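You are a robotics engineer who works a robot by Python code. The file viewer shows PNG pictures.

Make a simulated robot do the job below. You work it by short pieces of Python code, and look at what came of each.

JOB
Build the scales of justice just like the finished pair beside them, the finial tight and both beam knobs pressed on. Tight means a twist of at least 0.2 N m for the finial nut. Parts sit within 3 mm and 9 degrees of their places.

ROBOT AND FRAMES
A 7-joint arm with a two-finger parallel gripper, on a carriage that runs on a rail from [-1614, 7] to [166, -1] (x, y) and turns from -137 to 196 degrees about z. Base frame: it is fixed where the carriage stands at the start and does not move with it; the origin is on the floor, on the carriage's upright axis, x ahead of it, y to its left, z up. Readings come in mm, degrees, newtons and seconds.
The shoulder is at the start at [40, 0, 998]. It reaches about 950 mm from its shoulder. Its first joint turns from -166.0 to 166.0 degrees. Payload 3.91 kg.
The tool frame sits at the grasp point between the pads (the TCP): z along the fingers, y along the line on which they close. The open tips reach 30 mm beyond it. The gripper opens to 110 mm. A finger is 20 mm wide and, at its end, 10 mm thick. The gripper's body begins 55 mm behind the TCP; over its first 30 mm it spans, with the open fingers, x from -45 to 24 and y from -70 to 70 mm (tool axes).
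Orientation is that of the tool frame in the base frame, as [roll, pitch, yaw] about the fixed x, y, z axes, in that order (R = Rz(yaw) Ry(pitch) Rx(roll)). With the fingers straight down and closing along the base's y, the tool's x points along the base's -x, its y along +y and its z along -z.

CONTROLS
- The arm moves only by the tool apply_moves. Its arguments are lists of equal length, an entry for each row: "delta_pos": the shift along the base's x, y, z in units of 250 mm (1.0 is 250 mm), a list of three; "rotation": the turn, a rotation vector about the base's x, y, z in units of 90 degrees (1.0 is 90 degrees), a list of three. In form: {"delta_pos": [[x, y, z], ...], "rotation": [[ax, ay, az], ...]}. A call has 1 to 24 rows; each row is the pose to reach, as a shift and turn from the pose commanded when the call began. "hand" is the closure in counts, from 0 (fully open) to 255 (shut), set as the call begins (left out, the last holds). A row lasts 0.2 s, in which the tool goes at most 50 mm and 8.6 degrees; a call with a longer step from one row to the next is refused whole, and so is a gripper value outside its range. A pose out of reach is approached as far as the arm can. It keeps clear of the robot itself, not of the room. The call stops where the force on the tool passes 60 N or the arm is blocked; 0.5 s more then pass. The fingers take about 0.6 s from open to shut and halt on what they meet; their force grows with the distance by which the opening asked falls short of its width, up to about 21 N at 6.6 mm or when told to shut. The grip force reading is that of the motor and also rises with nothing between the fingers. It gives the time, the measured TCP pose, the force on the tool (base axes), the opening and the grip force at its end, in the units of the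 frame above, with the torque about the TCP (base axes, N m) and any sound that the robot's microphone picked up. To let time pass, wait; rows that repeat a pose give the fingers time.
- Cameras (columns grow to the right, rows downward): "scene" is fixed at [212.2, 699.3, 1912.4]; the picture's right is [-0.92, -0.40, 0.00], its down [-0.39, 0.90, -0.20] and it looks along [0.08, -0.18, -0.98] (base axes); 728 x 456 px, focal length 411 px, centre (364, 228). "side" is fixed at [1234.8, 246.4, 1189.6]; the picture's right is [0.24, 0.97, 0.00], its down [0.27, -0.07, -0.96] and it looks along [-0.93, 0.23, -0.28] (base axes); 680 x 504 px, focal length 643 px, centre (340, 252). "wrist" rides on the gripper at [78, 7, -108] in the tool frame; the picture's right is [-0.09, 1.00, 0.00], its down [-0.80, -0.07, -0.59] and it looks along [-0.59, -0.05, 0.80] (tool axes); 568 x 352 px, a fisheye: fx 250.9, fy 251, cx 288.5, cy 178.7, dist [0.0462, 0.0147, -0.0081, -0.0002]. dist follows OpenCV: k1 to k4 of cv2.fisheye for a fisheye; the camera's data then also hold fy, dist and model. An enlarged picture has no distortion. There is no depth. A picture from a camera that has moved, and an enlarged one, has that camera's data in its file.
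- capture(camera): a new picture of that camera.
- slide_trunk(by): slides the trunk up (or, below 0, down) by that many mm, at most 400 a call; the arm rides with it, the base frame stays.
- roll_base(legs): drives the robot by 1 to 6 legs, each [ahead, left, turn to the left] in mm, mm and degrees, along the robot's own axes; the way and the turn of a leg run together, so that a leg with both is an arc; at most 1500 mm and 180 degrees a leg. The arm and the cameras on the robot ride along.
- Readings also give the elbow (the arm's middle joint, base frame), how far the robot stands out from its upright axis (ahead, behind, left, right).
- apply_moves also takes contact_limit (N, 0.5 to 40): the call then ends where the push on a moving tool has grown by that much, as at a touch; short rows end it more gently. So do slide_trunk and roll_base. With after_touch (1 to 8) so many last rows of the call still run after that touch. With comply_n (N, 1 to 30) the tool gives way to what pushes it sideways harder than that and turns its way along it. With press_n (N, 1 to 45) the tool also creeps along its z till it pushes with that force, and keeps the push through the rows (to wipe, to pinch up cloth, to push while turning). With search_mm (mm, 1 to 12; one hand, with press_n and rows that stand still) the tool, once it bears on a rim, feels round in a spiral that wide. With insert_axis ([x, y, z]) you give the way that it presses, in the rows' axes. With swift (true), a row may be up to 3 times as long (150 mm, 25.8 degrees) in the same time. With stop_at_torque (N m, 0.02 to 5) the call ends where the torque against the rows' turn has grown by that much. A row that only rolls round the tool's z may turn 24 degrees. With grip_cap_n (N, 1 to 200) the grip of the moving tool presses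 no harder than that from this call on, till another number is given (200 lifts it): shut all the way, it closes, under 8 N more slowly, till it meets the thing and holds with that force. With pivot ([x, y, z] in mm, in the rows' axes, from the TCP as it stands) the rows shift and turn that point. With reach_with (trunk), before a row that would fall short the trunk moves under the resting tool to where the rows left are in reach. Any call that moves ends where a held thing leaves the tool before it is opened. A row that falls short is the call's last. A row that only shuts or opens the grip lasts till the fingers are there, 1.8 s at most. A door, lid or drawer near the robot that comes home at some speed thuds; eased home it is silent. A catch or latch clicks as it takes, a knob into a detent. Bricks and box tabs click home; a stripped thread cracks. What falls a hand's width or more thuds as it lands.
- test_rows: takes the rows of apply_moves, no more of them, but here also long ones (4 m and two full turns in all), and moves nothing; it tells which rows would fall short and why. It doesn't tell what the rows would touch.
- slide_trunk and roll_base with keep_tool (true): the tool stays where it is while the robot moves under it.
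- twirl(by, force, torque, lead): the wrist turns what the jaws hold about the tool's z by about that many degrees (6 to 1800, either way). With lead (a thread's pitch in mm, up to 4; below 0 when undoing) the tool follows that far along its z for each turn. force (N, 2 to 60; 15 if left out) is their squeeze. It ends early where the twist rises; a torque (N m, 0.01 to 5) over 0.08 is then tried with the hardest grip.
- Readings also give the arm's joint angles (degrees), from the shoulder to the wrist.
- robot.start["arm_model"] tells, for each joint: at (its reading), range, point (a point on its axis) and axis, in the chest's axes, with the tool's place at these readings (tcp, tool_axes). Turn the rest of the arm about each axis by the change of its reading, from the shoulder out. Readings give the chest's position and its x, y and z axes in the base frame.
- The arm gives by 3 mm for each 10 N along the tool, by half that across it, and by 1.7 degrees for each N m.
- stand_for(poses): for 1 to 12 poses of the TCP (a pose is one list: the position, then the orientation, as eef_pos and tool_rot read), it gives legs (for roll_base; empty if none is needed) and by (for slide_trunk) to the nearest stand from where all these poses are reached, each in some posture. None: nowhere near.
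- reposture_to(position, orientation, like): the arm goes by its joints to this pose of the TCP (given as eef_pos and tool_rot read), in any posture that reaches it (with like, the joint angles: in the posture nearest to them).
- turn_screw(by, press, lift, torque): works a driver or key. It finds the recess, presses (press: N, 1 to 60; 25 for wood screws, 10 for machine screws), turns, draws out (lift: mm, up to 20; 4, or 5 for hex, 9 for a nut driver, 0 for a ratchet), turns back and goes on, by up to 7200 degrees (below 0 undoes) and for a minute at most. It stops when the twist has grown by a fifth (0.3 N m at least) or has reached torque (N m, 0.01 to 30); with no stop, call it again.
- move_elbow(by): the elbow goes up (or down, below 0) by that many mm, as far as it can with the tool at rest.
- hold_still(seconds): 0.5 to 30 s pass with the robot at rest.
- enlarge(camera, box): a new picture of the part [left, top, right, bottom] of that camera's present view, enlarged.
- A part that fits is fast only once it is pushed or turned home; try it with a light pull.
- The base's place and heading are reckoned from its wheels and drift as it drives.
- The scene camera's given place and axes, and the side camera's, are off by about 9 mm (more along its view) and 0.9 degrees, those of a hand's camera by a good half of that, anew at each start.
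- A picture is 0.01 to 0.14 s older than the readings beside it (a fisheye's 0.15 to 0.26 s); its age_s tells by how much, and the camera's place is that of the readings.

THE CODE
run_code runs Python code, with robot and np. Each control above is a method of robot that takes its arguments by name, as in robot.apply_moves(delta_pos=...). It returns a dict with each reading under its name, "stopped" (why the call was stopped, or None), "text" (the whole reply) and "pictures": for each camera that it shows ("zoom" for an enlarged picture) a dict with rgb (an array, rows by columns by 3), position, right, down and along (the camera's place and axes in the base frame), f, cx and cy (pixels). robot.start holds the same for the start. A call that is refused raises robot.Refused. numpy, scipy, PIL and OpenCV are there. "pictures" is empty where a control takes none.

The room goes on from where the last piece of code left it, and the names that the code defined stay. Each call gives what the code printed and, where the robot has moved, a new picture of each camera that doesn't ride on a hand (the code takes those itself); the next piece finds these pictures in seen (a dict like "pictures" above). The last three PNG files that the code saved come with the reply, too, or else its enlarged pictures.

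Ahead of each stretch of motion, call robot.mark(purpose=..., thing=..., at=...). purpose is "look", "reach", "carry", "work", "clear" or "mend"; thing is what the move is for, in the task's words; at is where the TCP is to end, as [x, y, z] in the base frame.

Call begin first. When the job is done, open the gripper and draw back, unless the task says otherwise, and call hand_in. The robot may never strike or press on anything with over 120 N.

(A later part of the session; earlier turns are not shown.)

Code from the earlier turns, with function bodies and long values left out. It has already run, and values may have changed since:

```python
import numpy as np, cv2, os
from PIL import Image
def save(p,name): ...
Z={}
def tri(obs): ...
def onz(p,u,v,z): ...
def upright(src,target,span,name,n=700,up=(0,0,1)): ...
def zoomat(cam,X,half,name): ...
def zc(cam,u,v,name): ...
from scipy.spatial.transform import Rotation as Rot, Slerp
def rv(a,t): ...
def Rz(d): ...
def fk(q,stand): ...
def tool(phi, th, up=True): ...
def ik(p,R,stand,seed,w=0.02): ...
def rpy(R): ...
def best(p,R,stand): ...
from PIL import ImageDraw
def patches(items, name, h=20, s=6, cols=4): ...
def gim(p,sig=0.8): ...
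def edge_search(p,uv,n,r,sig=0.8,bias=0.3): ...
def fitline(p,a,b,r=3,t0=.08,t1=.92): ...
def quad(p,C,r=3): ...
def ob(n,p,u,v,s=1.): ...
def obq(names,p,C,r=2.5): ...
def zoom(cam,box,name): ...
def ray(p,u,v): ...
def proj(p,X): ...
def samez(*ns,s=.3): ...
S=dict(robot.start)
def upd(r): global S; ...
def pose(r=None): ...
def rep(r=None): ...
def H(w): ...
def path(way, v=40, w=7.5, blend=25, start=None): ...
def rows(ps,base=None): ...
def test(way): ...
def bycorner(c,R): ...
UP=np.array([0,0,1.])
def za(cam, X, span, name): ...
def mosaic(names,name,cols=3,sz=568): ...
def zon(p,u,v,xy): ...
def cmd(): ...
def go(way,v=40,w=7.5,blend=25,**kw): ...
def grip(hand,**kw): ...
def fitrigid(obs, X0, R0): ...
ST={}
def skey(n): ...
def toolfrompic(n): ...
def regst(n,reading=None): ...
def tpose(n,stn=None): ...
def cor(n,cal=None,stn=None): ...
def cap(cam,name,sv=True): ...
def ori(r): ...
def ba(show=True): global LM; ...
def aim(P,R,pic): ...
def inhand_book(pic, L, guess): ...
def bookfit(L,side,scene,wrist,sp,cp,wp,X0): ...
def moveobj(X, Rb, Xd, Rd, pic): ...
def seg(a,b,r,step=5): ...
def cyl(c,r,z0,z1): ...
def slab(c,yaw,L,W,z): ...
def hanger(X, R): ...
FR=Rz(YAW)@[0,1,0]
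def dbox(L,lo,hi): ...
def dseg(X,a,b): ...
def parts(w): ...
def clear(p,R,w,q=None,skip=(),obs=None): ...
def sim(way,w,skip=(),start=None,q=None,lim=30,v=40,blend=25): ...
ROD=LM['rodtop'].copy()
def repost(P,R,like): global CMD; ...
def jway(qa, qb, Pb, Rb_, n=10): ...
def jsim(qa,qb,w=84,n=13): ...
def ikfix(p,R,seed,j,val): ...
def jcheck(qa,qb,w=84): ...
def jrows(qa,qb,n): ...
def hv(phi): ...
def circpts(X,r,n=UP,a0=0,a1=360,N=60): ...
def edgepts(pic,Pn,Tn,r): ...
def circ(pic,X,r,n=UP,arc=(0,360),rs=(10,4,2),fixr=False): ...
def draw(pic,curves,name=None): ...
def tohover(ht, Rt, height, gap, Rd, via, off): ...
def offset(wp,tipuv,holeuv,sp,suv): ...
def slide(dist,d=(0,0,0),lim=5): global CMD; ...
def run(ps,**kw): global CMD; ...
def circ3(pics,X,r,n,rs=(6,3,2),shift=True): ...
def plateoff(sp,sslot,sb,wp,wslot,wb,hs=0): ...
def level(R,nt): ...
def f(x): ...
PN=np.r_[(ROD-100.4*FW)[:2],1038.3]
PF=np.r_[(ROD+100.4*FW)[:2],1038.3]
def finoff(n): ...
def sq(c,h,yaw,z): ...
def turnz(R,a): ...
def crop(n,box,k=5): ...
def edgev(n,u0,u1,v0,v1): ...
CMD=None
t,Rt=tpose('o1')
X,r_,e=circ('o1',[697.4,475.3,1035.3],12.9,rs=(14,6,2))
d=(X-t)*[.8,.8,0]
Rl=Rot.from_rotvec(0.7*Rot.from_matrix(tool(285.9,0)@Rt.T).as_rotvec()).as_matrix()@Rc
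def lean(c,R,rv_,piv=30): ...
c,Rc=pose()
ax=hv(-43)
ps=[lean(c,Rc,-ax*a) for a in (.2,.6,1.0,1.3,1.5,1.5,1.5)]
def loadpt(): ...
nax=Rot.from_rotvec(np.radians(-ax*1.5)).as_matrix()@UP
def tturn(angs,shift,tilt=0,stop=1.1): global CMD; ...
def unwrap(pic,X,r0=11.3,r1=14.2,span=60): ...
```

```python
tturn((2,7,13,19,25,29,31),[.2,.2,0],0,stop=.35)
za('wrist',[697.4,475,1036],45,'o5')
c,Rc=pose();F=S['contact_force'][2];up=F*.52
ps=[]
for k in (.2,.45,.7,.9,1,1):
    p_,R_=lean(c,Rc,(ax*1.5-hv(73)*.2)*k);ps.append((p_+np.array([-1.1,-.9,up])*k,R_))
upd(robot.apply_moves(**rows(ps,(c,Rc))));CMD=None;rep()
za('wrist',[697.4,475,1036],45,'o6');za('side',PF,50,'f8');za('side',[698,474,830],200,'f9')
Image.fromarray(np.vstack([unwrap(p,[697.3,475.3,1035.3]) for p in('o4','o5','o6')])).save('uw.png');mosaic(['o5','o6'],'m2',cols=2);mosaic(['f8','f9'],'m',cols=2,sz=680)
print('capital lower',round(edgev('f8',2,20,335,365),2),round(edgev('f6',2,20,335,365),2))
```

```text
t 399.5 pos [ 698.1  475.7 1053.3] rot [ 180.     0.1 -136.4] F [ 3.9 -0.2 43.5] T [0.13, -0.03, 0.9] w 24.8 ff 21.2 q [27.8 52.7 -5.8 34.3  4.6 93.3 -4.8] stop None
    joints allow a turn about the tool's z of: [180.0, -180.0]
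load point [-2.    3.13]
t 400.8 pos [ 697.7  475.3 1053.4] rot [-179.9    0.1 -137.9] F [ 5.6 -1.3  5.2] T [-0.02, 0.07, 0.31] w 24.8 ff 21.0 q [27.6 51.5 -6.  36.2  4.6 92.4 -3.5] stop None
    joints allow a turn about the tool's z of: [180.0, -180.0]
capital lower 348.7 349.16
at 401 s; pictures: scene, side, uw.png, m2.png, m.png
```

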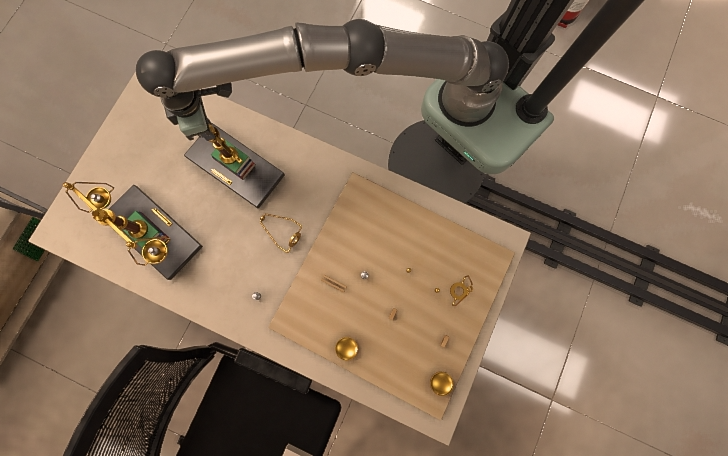

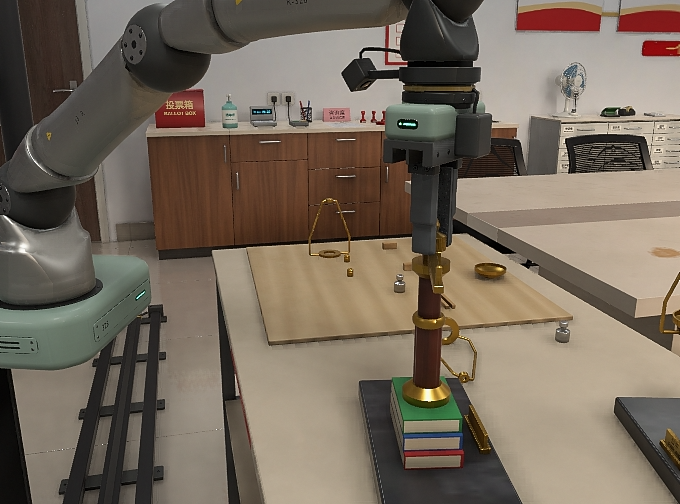

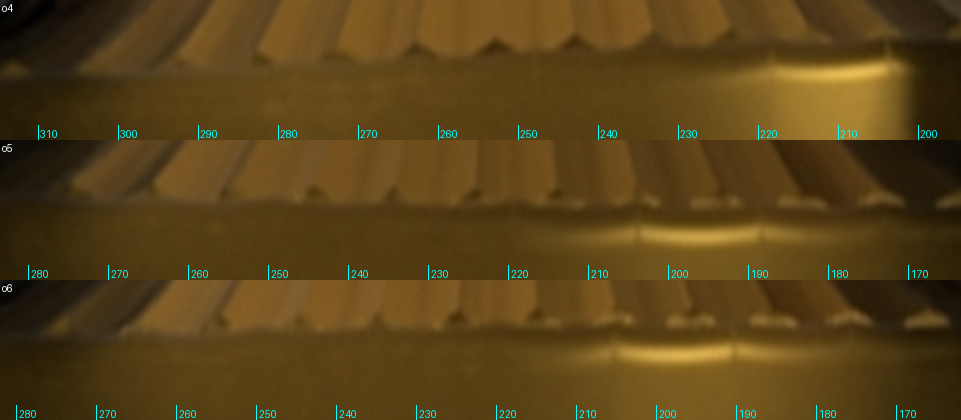

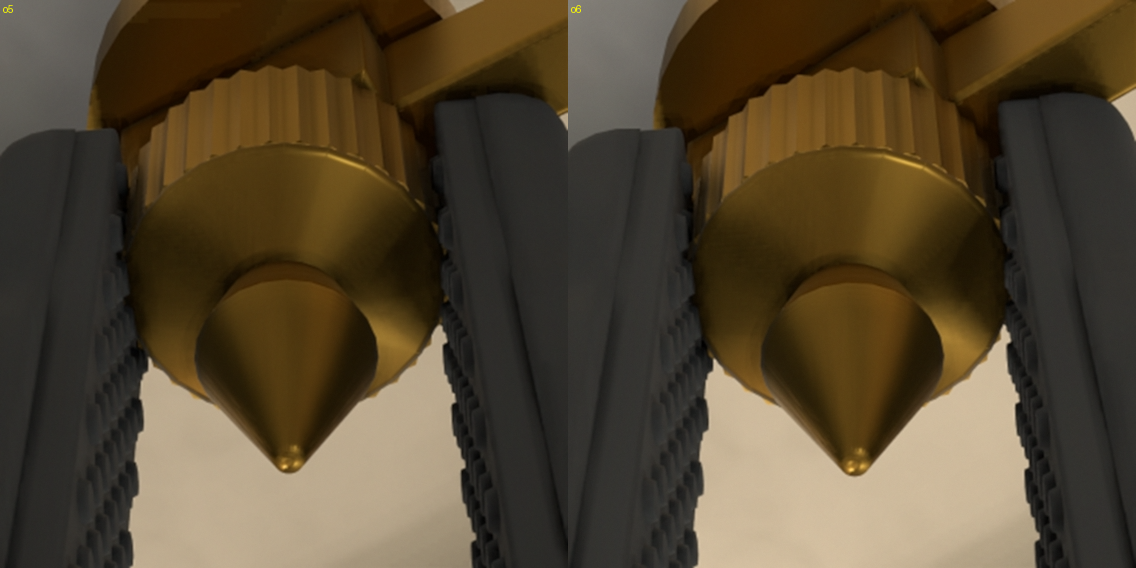

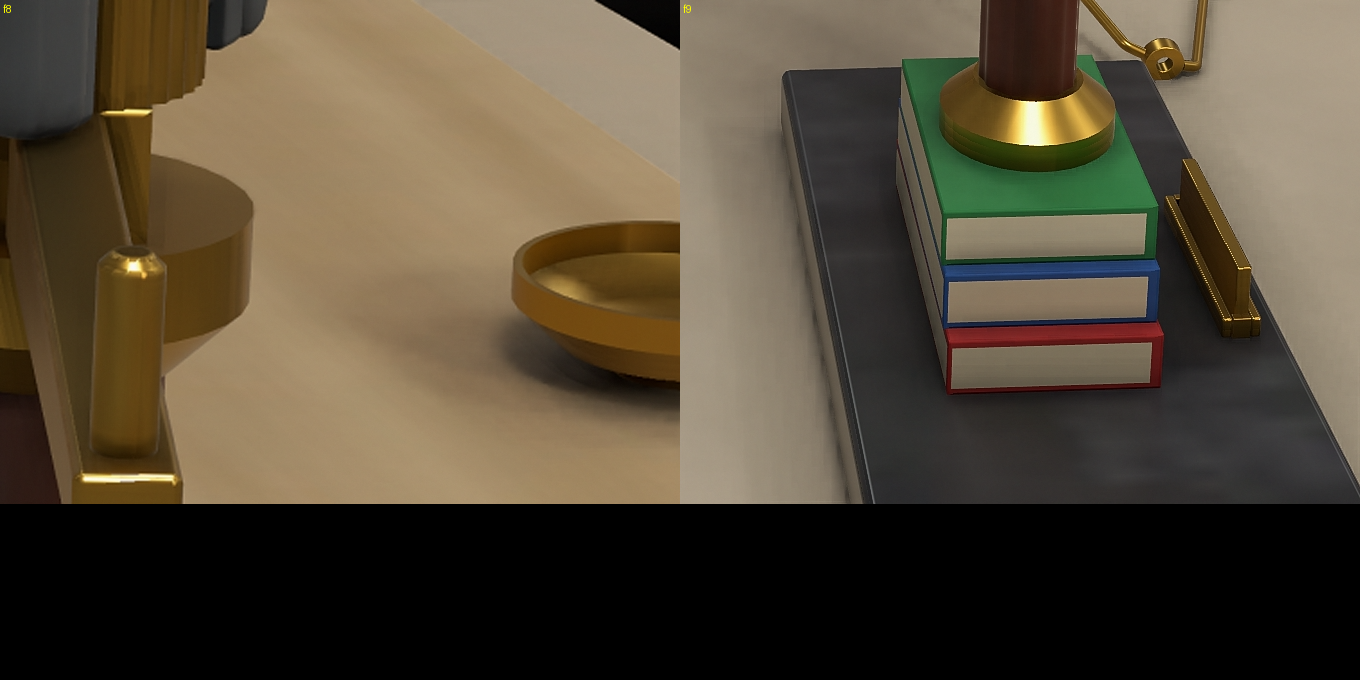

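```python
c,Rc=pose()
upd(robot.apply_moves(**rows([(c+[.4,-.1,2],Rc),(c+[.8,-.2,4],Rc),(c+[.8,-.2,5],Rc)],(c,Rc))));rep()
za('wrist',[697.4,475,1036],45,'o7');za('side',PF,50,'f10')
robot.mark(purpose='mend',thing='beam',at=[697.5,475,1047])
c,Rc=pose();psi=np.degrees(np.arctan2(Rc[1,0],Rc[0,0]))%360
upd(robot.apply_moves(**rows([(c+[0,0,1],Rc),(c+[0,0,2],turnz(Rc,(232-psi)*.6)),(c+[0,0,1],turnz(Rc,232-psi)),(c+[0,0,1],turnz(Rc,232-psi))],(c,Rc)),hand=H(100)));rep()
za('wrist',[697.4,475,1036],45,'o8');za('side',PF,50,'f11');w=cap('wrist','o9');za('wrist',ROD+100*hv(-16.3),60,'f12');za('wrist',ROD-100*hv(-16.3),60,'f13')
t,Rt=tpose('o8');X,r_,e=circ('o8',[697.4,475.3,1035.3],12.9,rs=(14,6,2));print(t,X,r_,e,'in tool',(X-t)@Rt)
Image.fromarray(np.vstack([unwrap(p,[697.3,475.3,1035.3]) for p in('o6','o7','o8')])).save('uw.png');mosaic(['o9','f12','f13'],'m2');mosaic(['f10','f11'],'m',cols=2,sz=680)
print('capital lower',round(edgev('f11',2,20,335,365),2),round(edgev('f6',2,20,335,365),2))
```

```text
t 401.6 pos [ 697.7  475.4 1053.4] rot [-179.9   -0.1 -138. ] F [-1.2 -1.1 -0.6] T [-0.02, 0.0, 0.14] w 24.7 ff 20.6 q [27.7 51.7 -6.1 35.8  4.7 92.8 -3.4] stop None
    joints allow a turn about the tool's z of: [180.0, -180.0]
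t 403.0 pos [ 697.9  475.3 1056.2] rot [-179.9    0.  -128.3] F [-0.6 -0.1  0.1] T [-0.04, 0.03, 0.0] w 99.0 ff 0.1 q [ 28.2  51.7  -4.6  35.4   3.5  93.  -12.8] stop None
    joints allow a turn about the tool's z of: [190.0, -170.0]
[ 697.57  475.11 1056.72] [ 696.09  475.22 1035.3 ] 12.99710480952397 0.5033486360997312 in tool [ 0.81  1.25 21.42]
capital lower 349.26 349.16
at 403 s; pictures: scene, side, uw.png, m2.png, m.png
```

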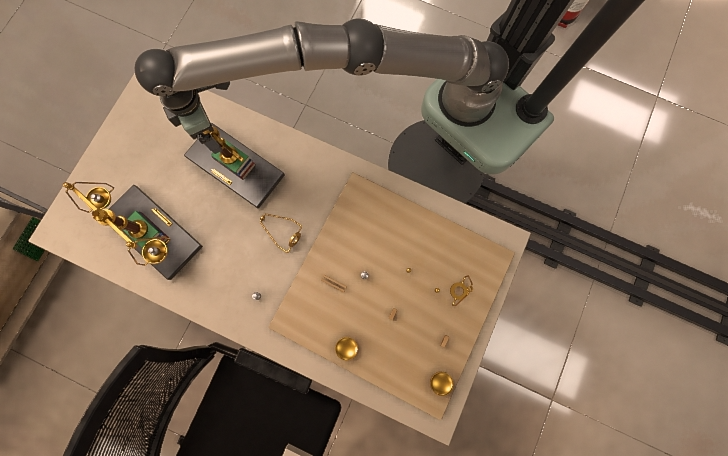

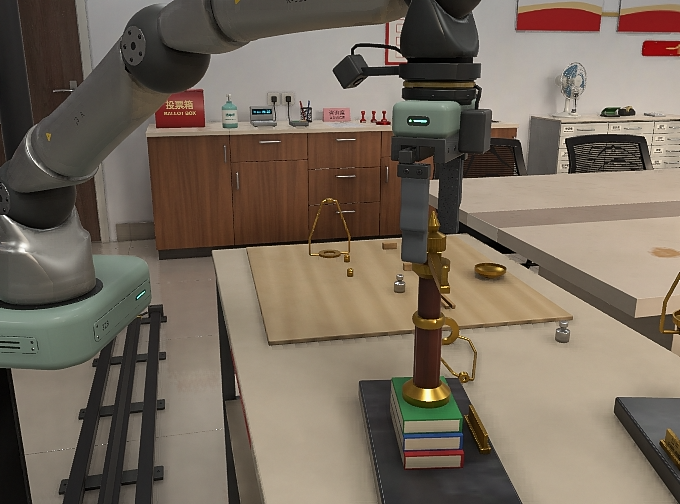

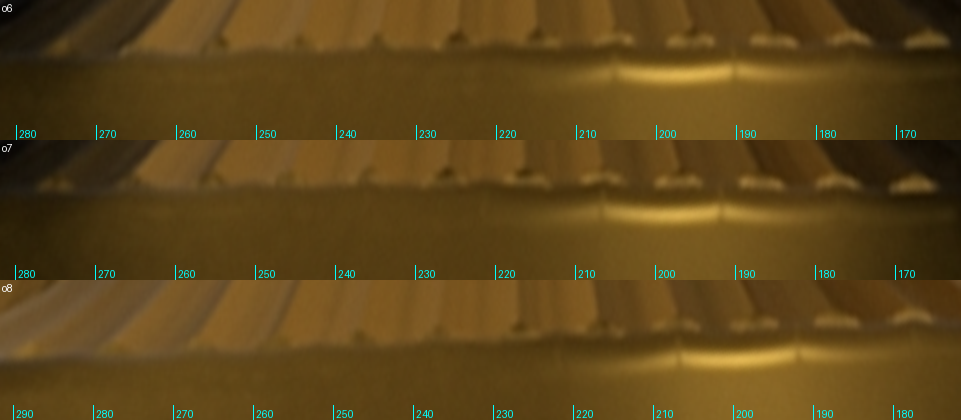

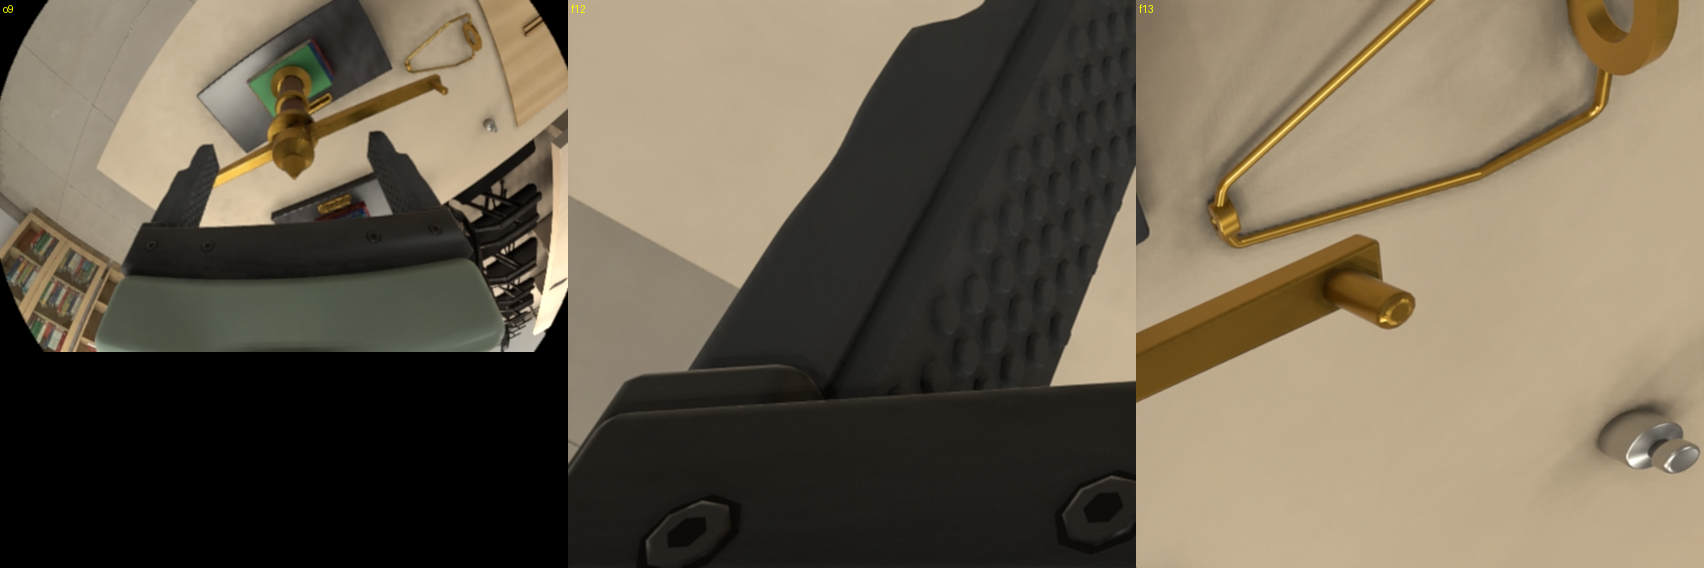

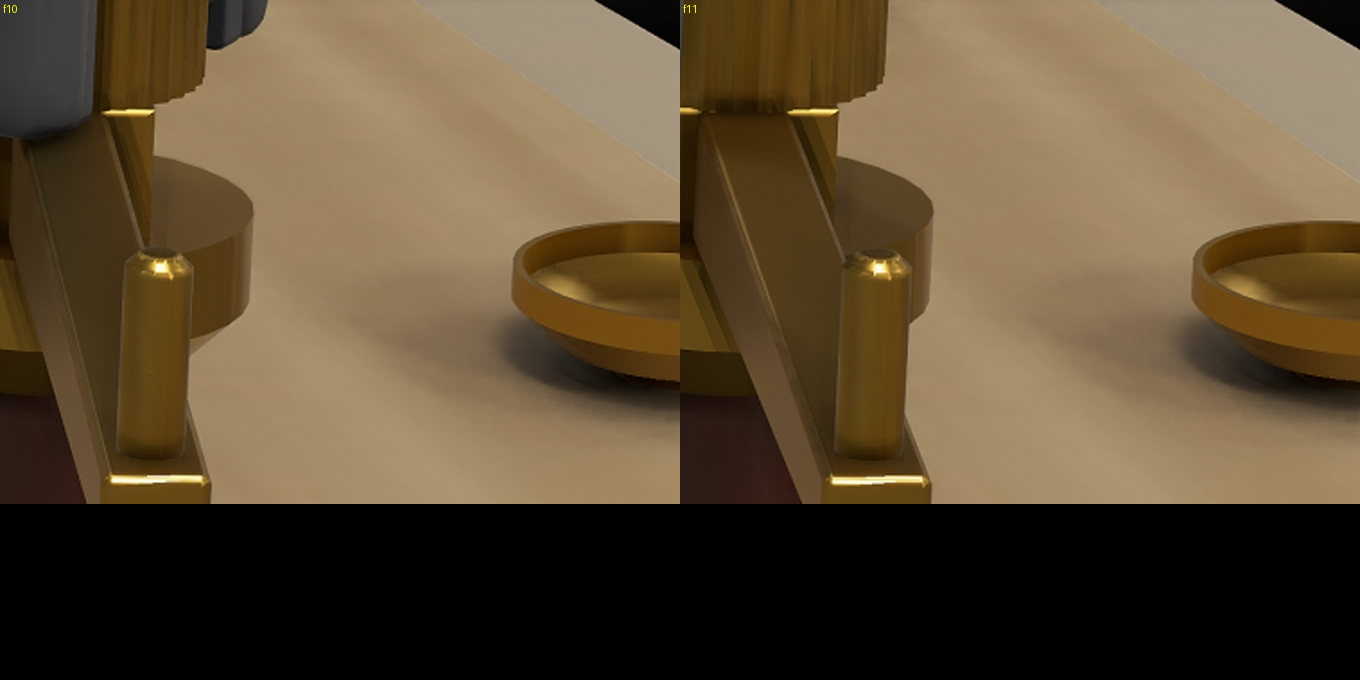

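```python
c,Rc=pose();d=(X-t)*[.75,.75,0]
ps=[(c+d*.6+[0,0,-3],Rc),(c+d+[0,0,-7],Rc),(c+d+[0,0,-9.5],turnz(Rc,1.5))]+[(c+d+[0,0,-9.5],turnz(Rc,a)) for a in (4,6.5,8.5,10.3,11.5,11.8)]
upd(robot.apply_moves(**rows(ps,(c,Rc)),stop_at_torque=.7));rep()
za('side',PF,50,'g1');za('wrist',PN,60,'g2');za('wrist',[697.4,475,1036],45,'g3');za('wrist',PF,60,'g4');za('side',PN,50,'g5')
Image.fromarray(np.vstack([unwrap(p,[697.3,475.3,1035.3]) for p in('o8','g3')])).save('uw.png');mosaic(['g2','g3','g4'],'m2');mosaic(['g1','g5'],'m',cols=2,sz=680)
```

```text
t 405.5 pos [ 697.1  474.4 1045.5] rot [-179.7   -0.2 -116.8] F [ 1.  -2.2 -0.9] T [-0.04, -0.06, -0.07] w 99.6 ff 1.3 q [ 28.5  51.3  -3.   37.7   2.   91.1 -23.7] stop None
    joints allow a turn about the tool's z of: [210.0, -160.0]
at 406 s; pictures: scene, side, uw.png, m2.png, m.png
```

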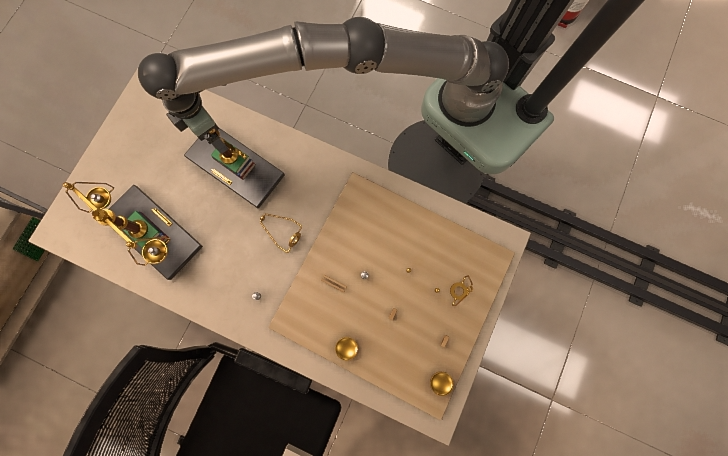

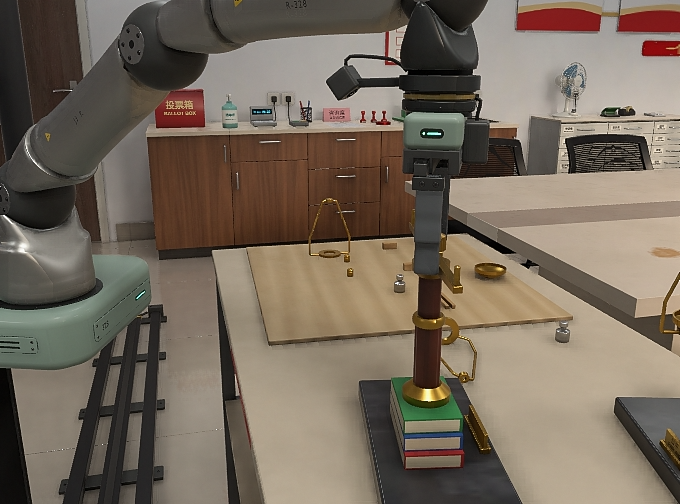

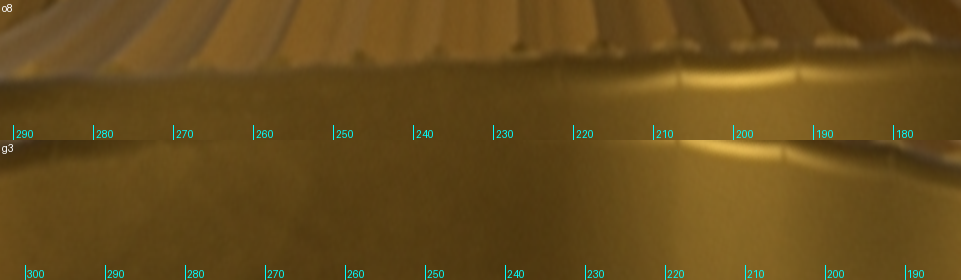

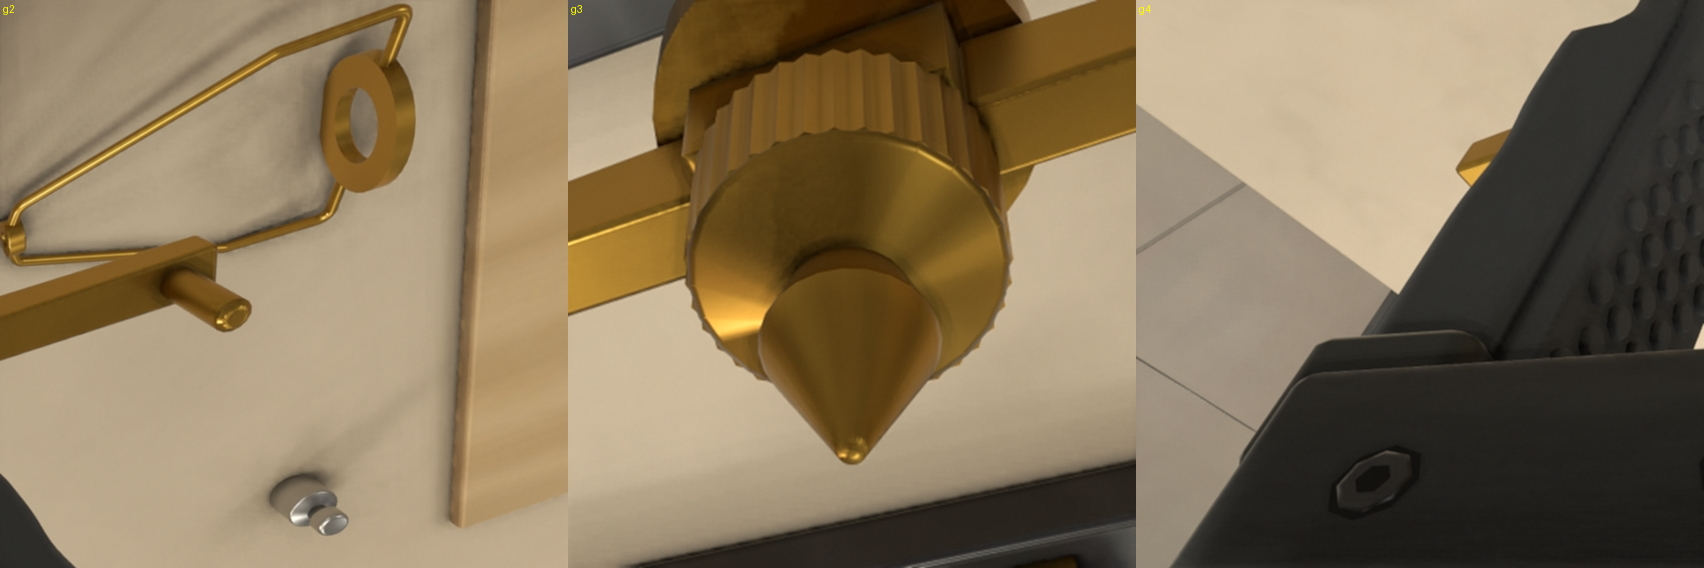

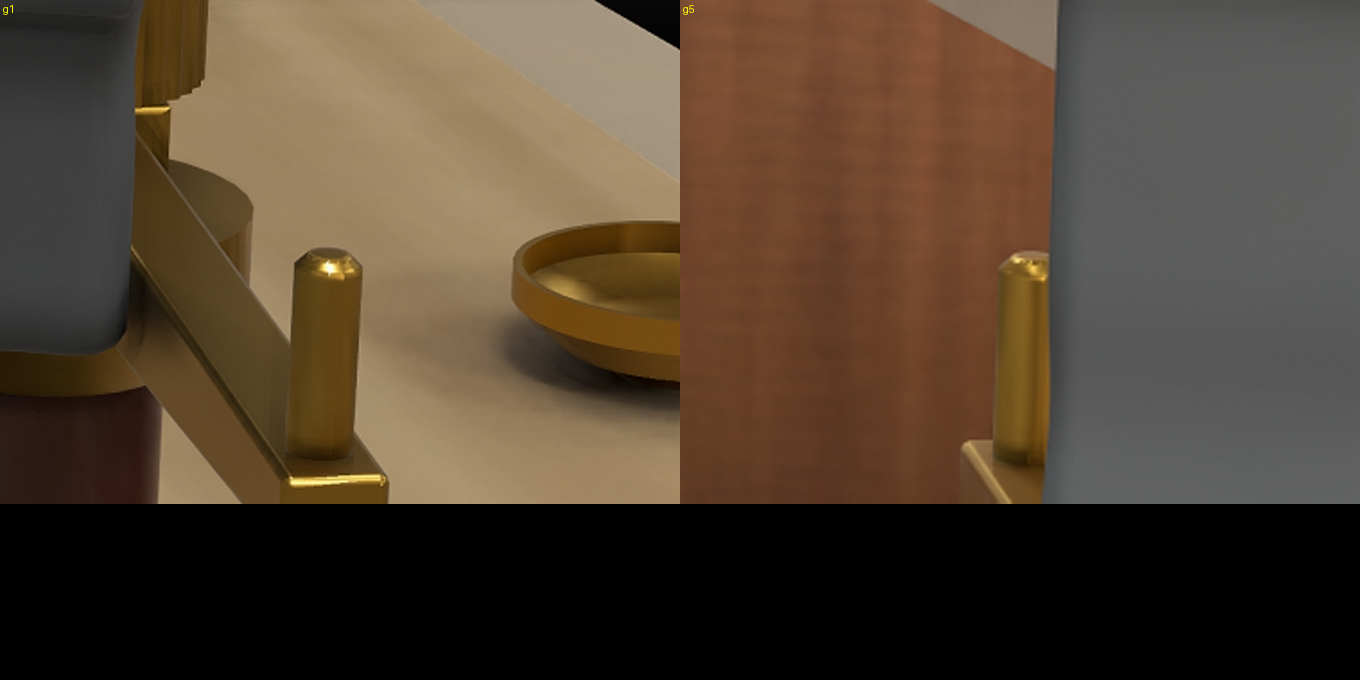

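```python
za('scene',[-51,779,820],110,'p2s');za('side',[-51,779,820],110,'p2d');za('side',[204,801,820],90,'p1d');za('scene',[204,801,820],110,'p1s')
za('side',[239,610,822],70,'w1d');za('side',[-7,545,860],190,'h1d')
mosaic(['p2s','p2d','p1d','p1s','w1d','h1d'],'m',cols=3,sz=700)
MN=np.array([812.6,745.7,0])-100*hv(-17.5)
za('side',MN+[0,0,960],200,'mod1');za('scene',MN+[0,0,930],120,'mod2')
print([k for k in Z.keys()])
```

```text
['s1', 's2', 's3', 'm1', 'm2', 'b1', 'h1', 'h2', 'h3', 's4', 's5', 's6', 's7', 's8', 's9', 'z1', 'z2', 'z3', 'scene', 'side', 'g1', 'g2', 'w0', 'w1', 'w2', 'w3', 'w4', 'u1', 'u2', 'w5', 'c1', 'c2', 'c3', 'c4', 's10', 'c5', 'wa', '_tmp', 'wa_red', 'wa_foot', 'wa_long', 'wa_ring1', 'wa_eye1', 'wa_beam', 'wa_bead', 'wa_pan2', 'wa_k1', 'wa_base', 'wb', 'wb_red', 'wb_base', 'wb_h', 'sb_f', 'wc', 'wc_red', 'sc_red', 'wd', 'wd_r', 'sd_r', 'cd_r', 'wd_m', 'we', 'we_r', 'se_r', 'wf', 'wf_r', 'sf_r', 'wg', 'wg_r', 'sg_r', 'wh', 'wh_b', 'wh_long', 'wh_cap', 'wh_ring', 'wi', 'wi_b', 'si_b', 'wj', 'wj_b', 'wk', 'wk_r', 'sk_r', 'ck_r', 'wl', 'wl_r', 'sl_r', 'wm', 'wm_r', 'sm_r', 'wn', 'wn_r', 'wo', 'wo_r', 'sp_r', 'wp', 'wp_g', 'wp_p1', 'wp_p2', 'wp_bead', 'wp_pl', 'wp_sh', 'wp_w1', 'wp_h2', 'wq', 'wq_g', 'wr', 'wr_r', 'sr_r', 'cr_r', 'ws', 'ws_r', 'ss_r', 'wt', 'wt_r', 'wu', 'wu_slot', 'wu_h2', 'wv', 'wv_f', 'sv_f', 'ww', 'ww_f', 'wx', 'wx_f', 'wy', 'wy_r', 'sy_r', 'cy_r', 'wz', 'wz_r', 'sz_r', 'wA', 'wA_r', 'sA_r', 'wB', 'wB_l', 'wC', 'wC_l', 'sC_l', 'wD', 'wD_r', 'sD_r', 'cD_r', 'wE', 'wE_r', 'sE_r', 'cE_r', 'sF_r', 'cF_r', 'wF', 'wF_r', 'sG_r', 'wG', 'wG_b', 'wH', 'wH_b', 'wI', 'wI_b', 'wJ', 'wJ_r', 'sJ_r', 'cJ_r', 'wK', 'wK_r', 'sK_r', 'wL', 'wL_b', 'wL_h2', 'wL_w2', 'wM', 'wM_b', 'wN', 'wN_r', 'sN_r', 'cN_r', 'sO_r', 'cO_r', 'wP', 'wP_p', 'sP_p', 'wQ',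 'wQ_p', 'wR', 'wR_p', 'wS', 'wS_p', 'sS_p', 'cS_p', 'wT', 'wT_p', 'sT_p', 'wU', 'wU_c', 'wU_p2', 'wV', 'wV_c', 'sV_c', 'wW', 'wW_c', 'wX', 'wX_r', 'sX_r', 'cX_r', 'wY', 'wY_r', 'sY_r', 'wZ', 'wZ_b', 'sZ_r', 'wZ_f', 'wZ_k1', 'wZ_k2', 'wZ_e', 'wa2', 'wa2_b', 'wa3', 'wa3_b', 'wa4', 'wa4_r', 'sa4_r', 'ca4_r', 'wa5', 'wa5_r', 'sa5_r', 'ca5_r', 'wb1', 'wb1_f', 'sc_now', 'sb1_f', 'cb1_f', 'wb1_e', 'wb1_r', 'wb2', 'wb2_f', 'wr_now', 'fin_a', 'fin_s', 'fin_b', 'fin_bw', 'fin_c', 'fin_s2', 'fin_d', 'fin_ew', 'fin_e', 'fin_s3', 'fin_s4', 'pf_a', 'pn_a', 'fin_fs', 'fin_ff', 'fin_fn', 'fin_f', 'fin_gs', 'fin_gf', 'fin_gn', 'fin_g', 'fin_h', 'fin_i', 'fin_j', 'fin_k', 'fin_l', 'a1', 'a2', 'a3', 'a4', 'a5', 'a6', 'a7', 'b2', 'b3', 'b4', 'b5', 'b6', 'k0', 'mod_sc', 'k1', 'k1w', 'k2', 'k2w', 'k3w', 'k4w', 'k4', 'c6', 'c7', 'd4', 'd5', 'd6', 'd7', 'c8', 'c9', 'd8', 'd9', 'e1', 'e2', 'e3', 'e4', 'e5', 'n0', 'n1', 'e6', 's0', 'n2', 'n3', 'n4', 'n5', 'f1', 'f2', 'f3', 'f4', 'n6', 'n7', 'n8', 'n9', 'o1', 'f5', 'f6', 'o2', 'o3', 'o4', 'f7', 'o5', 'o6', 'f8', 'f9', 'o7', 'f10', 'o8', 'f11', 'o9', 'f12', 'f13', 'g3', 'g4', 'g5', 'p2s', 'p2d', 'p1d', 'p1s', 'w1d', 'h1d', 'mod1', 'mod2']
at 406 s; pictures: h1d.png, mod1.png, mod2.png
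```

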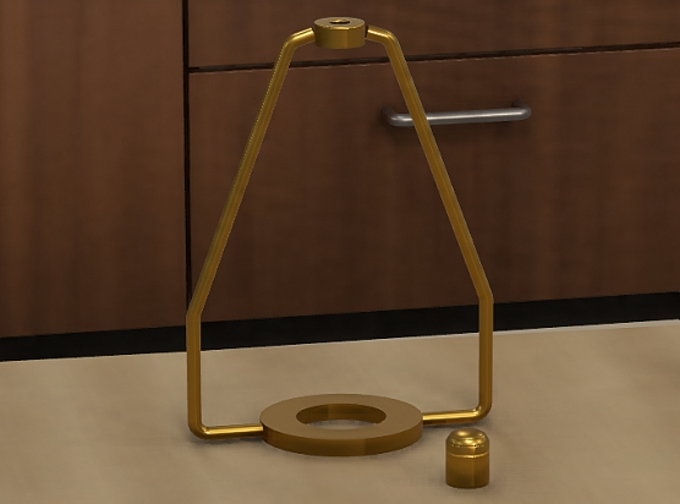

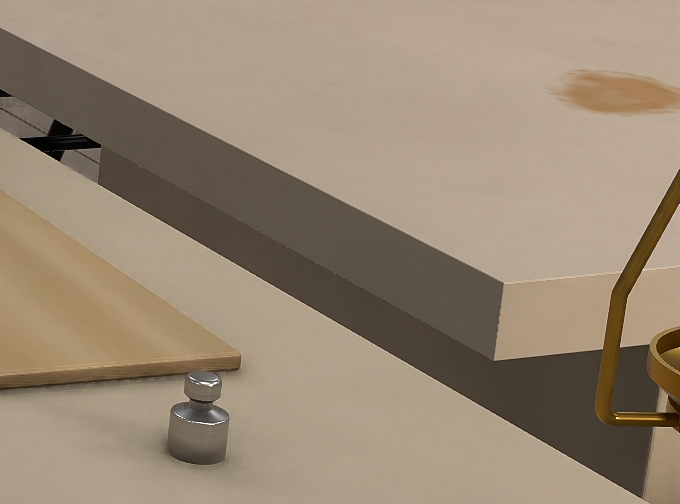

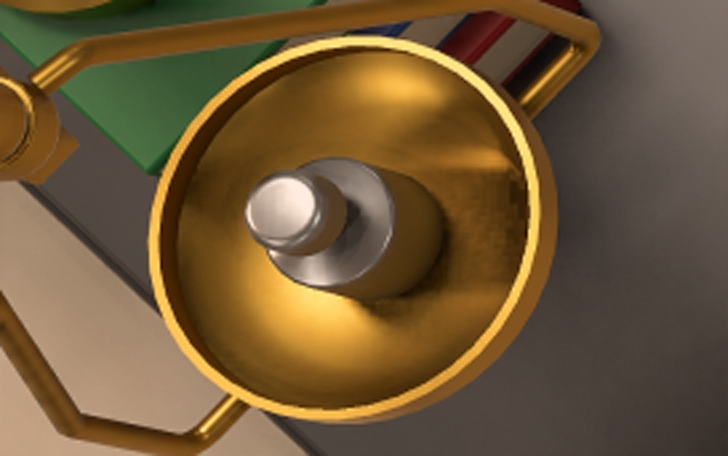

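View /workdir/runs/start0/m.png

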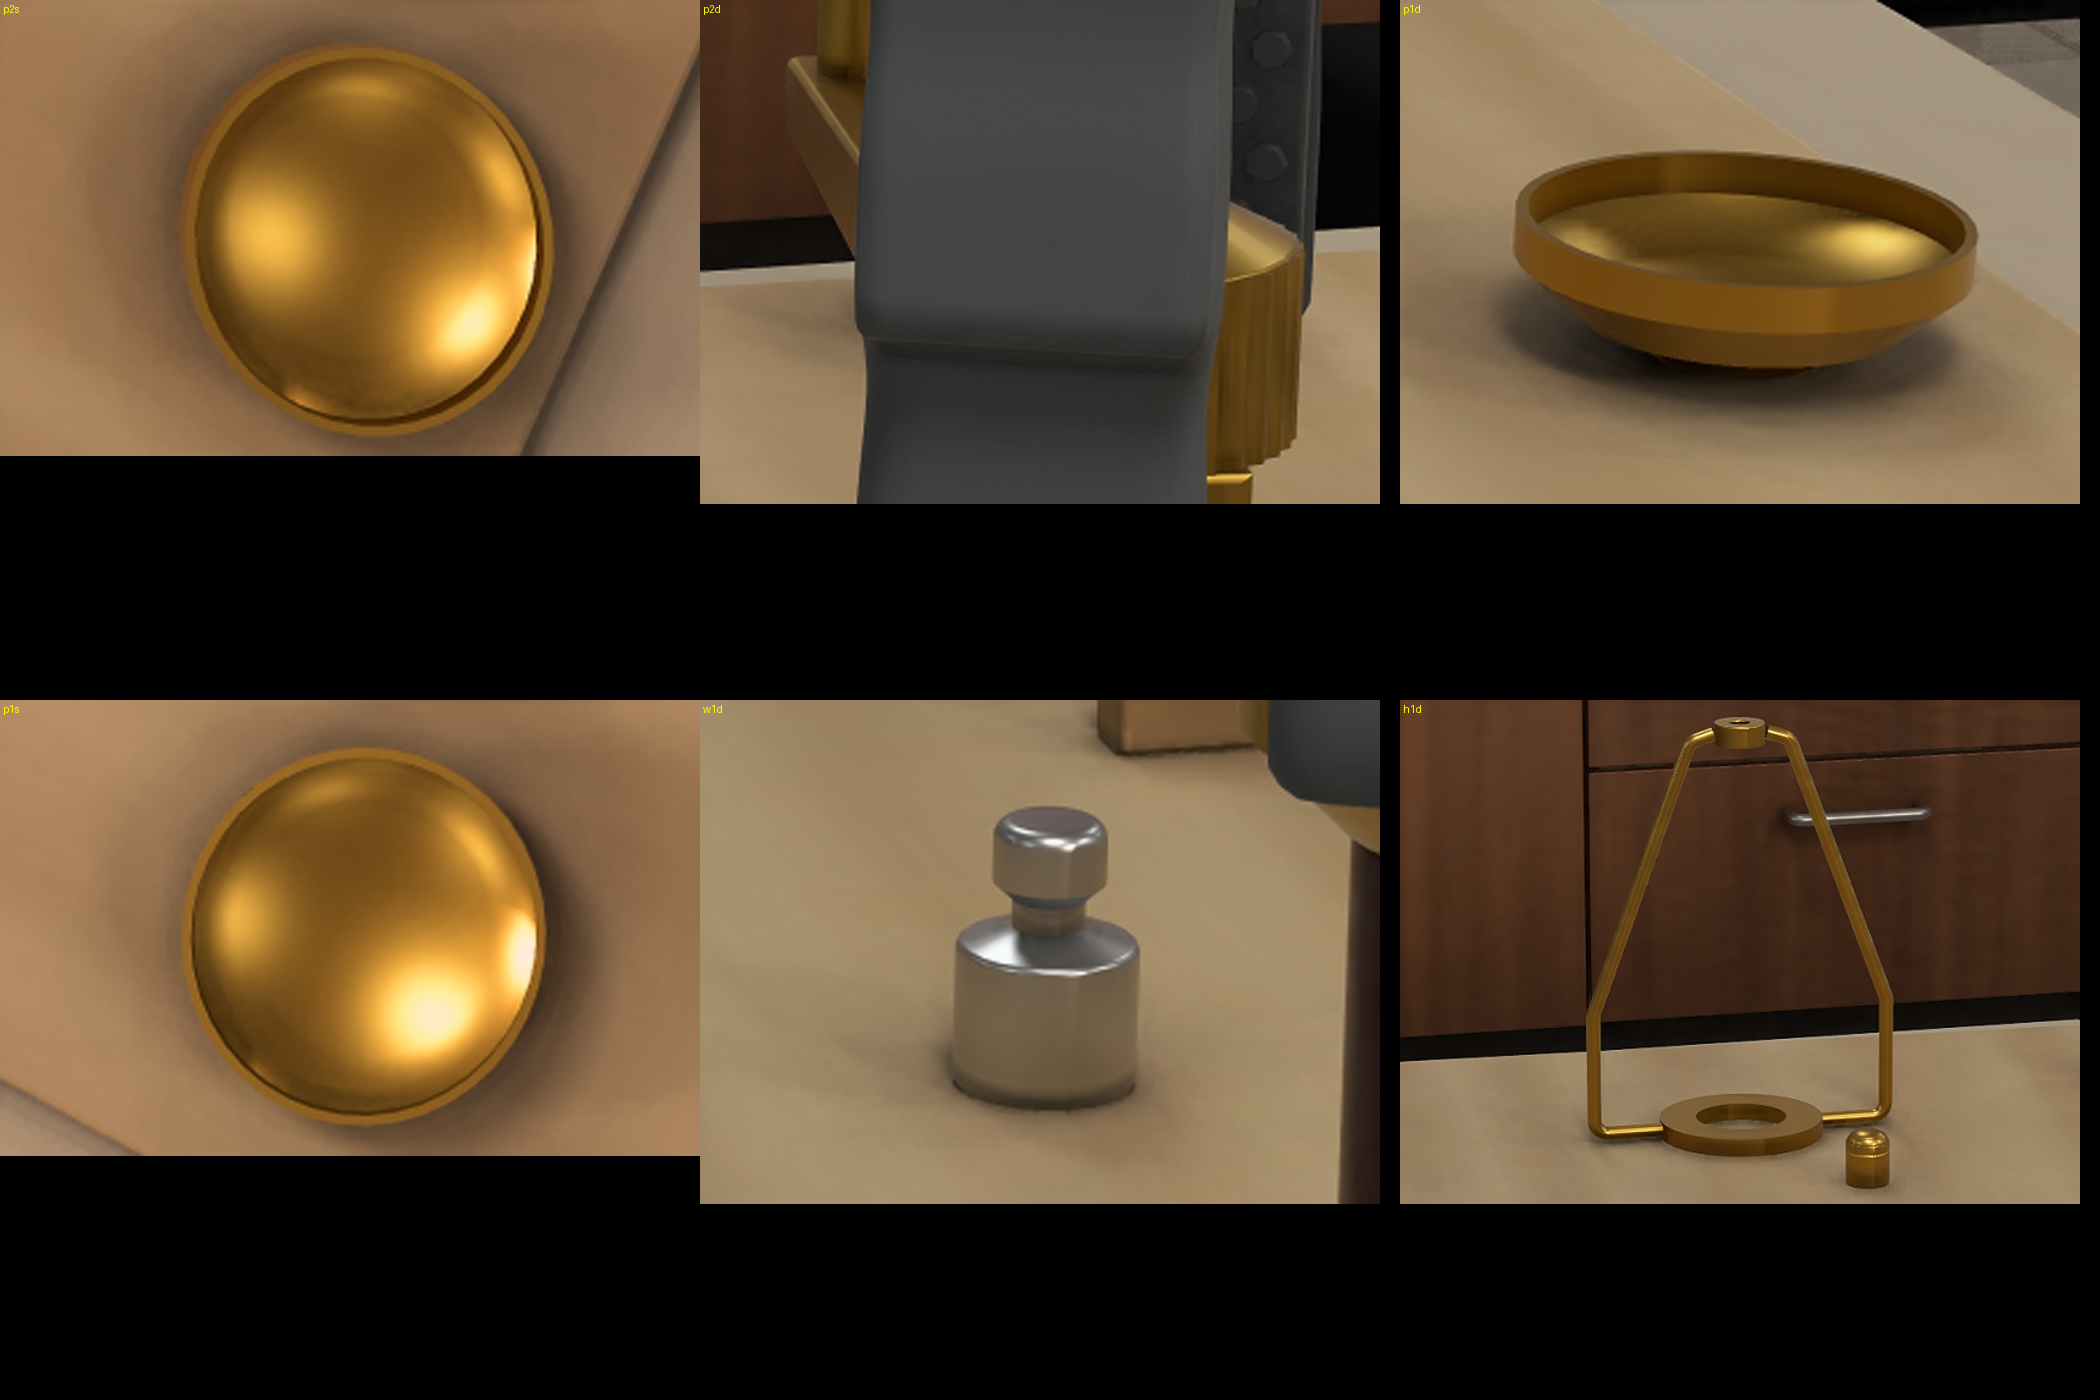

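View /workdir/runs/start0/wU_p2.png

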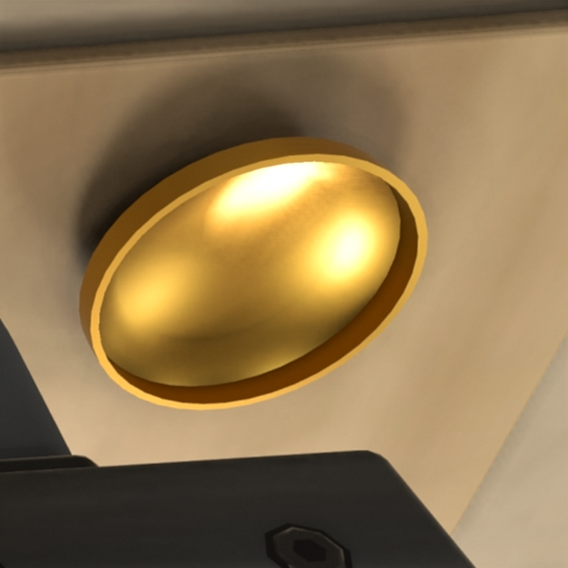

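```python
print(ST.keys())
for p in('wb1_r','wa_ring1','wh_ring'):
    try: print(p,circ(p,[-7,545,812.2],21.5,rs=(14,6,2)),circ(p,[-7,545,812.2],12,rs=(14,6,2)))
    except Exception as e: print(p,e)
mosaic(['wb1_r','wb1_e','wa_ring1'],'m')
```

```text
dict_keys([(np.float64(372.6), np.float64(124.0), np.float64(1153.9)), (np.float64(178.7), np.float64(390.9), np.float64(1154.0)), (np.float64(337.2), np.float64(397.7), np.float64(1023.5)), (np.float64(338.1), np.float64(397.4), np.float64(965.0)), (np.float64(655.8), np.float64(477.5), np.float64(1203.6)), (np.float64(650.3), np.float64(476.8), np.float64(1181.5)), (np.float64(651.2), np.float64(479.4), np.float64(1152.2)), (np.float64(652.1), np.float64(479.8), np.float64(988.3)), (np.float64(-80.3), np.float64(321.5), np.float64(1003.4)), (np.float64(-75.9), np.float64(331.8), np.float64(964.1)), (np.float64(-76.0), np.float64(331.7), np.float64(964.1)), (np.float64(661.4), np.float64(479.6), np.float64(1212.3)), (np.float64(648.2), np.float64(477.5), np.float64(1198.9)), (np.float64(648.9), np.float64(476.7), np.float64(1185.6)), (np.float64(649.1), np.float64(478.0), np.float64(1185.4)), (np.float64(648.6), np.float64(478.4), np.float64(1157.6)), (np.float64(52.6), np.float64(712.5), np.float64(1009.6)), (np.float64(52.2), np.float64(708.6), np.float64(967.5)), (np.float64(651.3), np.float64(455.0), np.float64(1228.8)), (np.float64(698.0), np.float64(421.3), np.float64(1203.2)), (np.float64(696.2), np.float64(424.7), np.float64(1183.0)), (np.float64(694.7), np.float64(424.6), np.float64(1156.3)), (np.float64(695.9), np.float64(422.9), np.float64(1013.6)), (np.float64(176.2), np.float64(397.0), np.float64(1002.5)), (np.float64(172.2), np.float64(394.2), np.float64(963.7)), (np.float64(172.8), np.float64(392.6), np.float64(964.4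)), (np.float64(647.3), np.float64(476.2), np.float64(1198.0)), (np.float64(645.5), np.float64(476.0), np.float64(1183.4)), (np.float64(648.2), np.float64(477.6), np.float64(1156.1)), (np.float64(21.6), np.float64(420.4), np.float64(1034.6)), (np.float64(23.0), np.float64(416.9), np.float64(990.5)), (np.float64(650.9), np.float64(474.2), np.float64(1222.1)), (np.float64(649.4), np.float64(473.1), np.float64(1211.4)), (np.float64(650.5), np.float64(473.1), np.float64(1207.7)), (np.float64(178.0), np.float64(661.2), np.float64(1005.9)), (np.float64(180.9), np.float64(664.1), np.float64(965.3)), (np.float64(179.1), np.float64(664.5), np.float64(965.2)), (np.float64(648.1), np.float64(476.5), np.float64(1199.0)), (np.float64(649.7), np.float64(475.5), np.float64(1183.4)), (np.float64(313.8), np.float64(717.0), np.float64(1021.8)), (np.float64(314.8), np.float64(720.7), np.float64(976.7)), (np.float64(647.8), np.float64(477.6), np.float64(1210.7)), (np.float64(447.5), np.float64(649.4), np.float64(915.0)), (np.float64(443.6), np.float64(649.7), np.float64(877.9)), (np.float64(443.4), np.float64(649.3), np.float64(878.0)), (np.float64(572.2), np.float64(562.0), np.float64(904.6)), (np.float64(570.1), np.float64(561.0), np.float64(901.2)), (np.float64(570.1), np.float64(560.7), np.float64(898.4)), (np.float64(570.2), np.float64(560.3), np.float64(897.7)), (np.float64(572.3), np.float64(560.5), np.float64(896.5)), (np.float64(-185.7), np.float64(670.2), np.float64(991.5)), (np.float64(-186.1), np.float64(676.5), np.float64(948.6)), (np.float64(-185.2), np.float64(673.2), np.float64(947.7)), (np.float64(699.5), np.float64(483.7), np.float64(1206.3)), (np.float64(700.1), np.float64(488.8), np.float64(1191.3)), (np.float64(701.2), np.float64(486.9), np.float64(1190.9)), (np.float64(699.9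), np.float64(486.8), np.float64(1187.6)), (np.float64(-24.8), np.float64(690.7), np.float64(996.1)), (np.float64(-20.6), np.float64(684.9), np.float64(956.3)), (np.float64(-20.7), np.float64(684.9), np.float64(956.5)), (np.float64(626.6), np.float64(497.5), np.float64(1179.3)), (np.float64(623.6), np.float64(496.1), np.float64(1163.7)), (np.float64(624.5), np.float64(494.6), np.float64(1161.6)), (np.float64(624.3), np.float64(494.6), np.float64(1161.5)), (np.float64(625.9), np.float64(496.4), np.float64(1150.6)), (np.float64(30.5), np.float64(563.6), np.float64(996.1)), (np.float64(30.8), np.float64(564.0), np.float64(995.9)), (np.float64(23.7), np.float64(522.1), np.float64(994.1)), (np.float64(23.2), np.float64(521.4), np.float64(949.4)), (np.float64(23.1), np.float64(521.5), np.float64(949.3)), (np.float64(729.8), np.float64(402.5), np.float64(1184.0)), (np.float64(731.8), np.float64(404.1), np.float64(1179.3)), (np.float64(731.6), np.float64(404.8), np.float64(1170.7)), (np.float64(746.4), np.float64(535.8), np.float64(1163.7)), (np.float64(627.2), np.float64(506.6), np.float64(1165.3)), (np.float64(627.2), np.float64(506.5), np.float64(1165.3)), (np.float64(641.5), np.float64(526.2), np.float64(1165.4)), (np.float64(691.4), np.float64(549.7), np.float64(1164.7)), (np.float64(749.4), np.float64(530.0), np.float64(1164.9)), (np.float64(751.8), np.float64(530.3), np.float64(1164.1)), (np.float64(742.7), np.float64(540.4), np.float64(1155.8)), (np.float64(737.5), np.float64(543.0), np.float64(1154.7)), (np.float64(621.5), np.float64(462.1), np.float64(1168.2)), (np.float64(618.1), np.float64(461.8), np.float64(1155.5)), (np.float64(626.2), np.float64(505.5), np.float64(1154.5)), (np.float64(679.5), np.float64(551.2), np.float64(1166.0)), (np.float64(683.6), np.float64(552.4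), np.float64(1162.7)), (np.float64(682.4), np.float64(550.6), np.float64(1162.5)), (np.float64(718.4), np.float64(547.4), np.float64(1162.7)), (np.float64(663.9), np.float64(405.9), np.float64(1170.6)), (np.float64(663.4), np.float64(404.9), np.float64(1179.3)), (np.float64(661.5), np.float64(402.8), np.float64(1175.1)), (np.float64(635.2), np.float64(423.2), np.float64(1174.4)), (np.float64(712.0), np.float64(397.8), np.float64(1179.5)), (np.float64(712.4), np.float64(398.4), np.float64(1163.4)), (np.float64(711.8), np.float64(397.7), np.float64(1161.6)), (np.float64(670.6), np.float64(403.4), np.float64(1161.8)), (np.float64(636.8), np.float64(426.7), np.float64(1162.8)), (np.float64(636.0), np.float64(428.6), np.float64(1162.5)), (np.float64(635.9), np.float64(429.9), np.float64(1162.2)), (np.float64(643.7), np.float64(418.1), np.float64(1165.4)), (np.float64(656.6), np.float64(408.5), np.float64(1156.0))])
wb1_r (array([ -6.5 , 543.59, 812.2 ]), np.float64(22.96613524027526), np.float64(0.22836161921910586)) (array([ -6.48, 543.57, 812.2 ]), np.float64(12.73021759989497), np.float64(0.21344957671457537))
wa_ring1 (array([ -7.29, 544.79, 812.2 ]), np.float64(23.050489010863856), np.float64(0.05225441214715629)) (array([ -7.32, 544.79, 812.2 ]), np.float64(12.757316881041348), np.float64(0.006840554068399535))
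wh_ring (array([ -7.1 , 545.43, 812.2 ]), np.float64(23.060922820353902), np.float64(0.24417258558106442)) (array([ -7.14, 545.45, 812.2 ]), np.float64(12.725173151759526), np.float64(0.030598842935785894))
at 406 s; pictures: m.png
```

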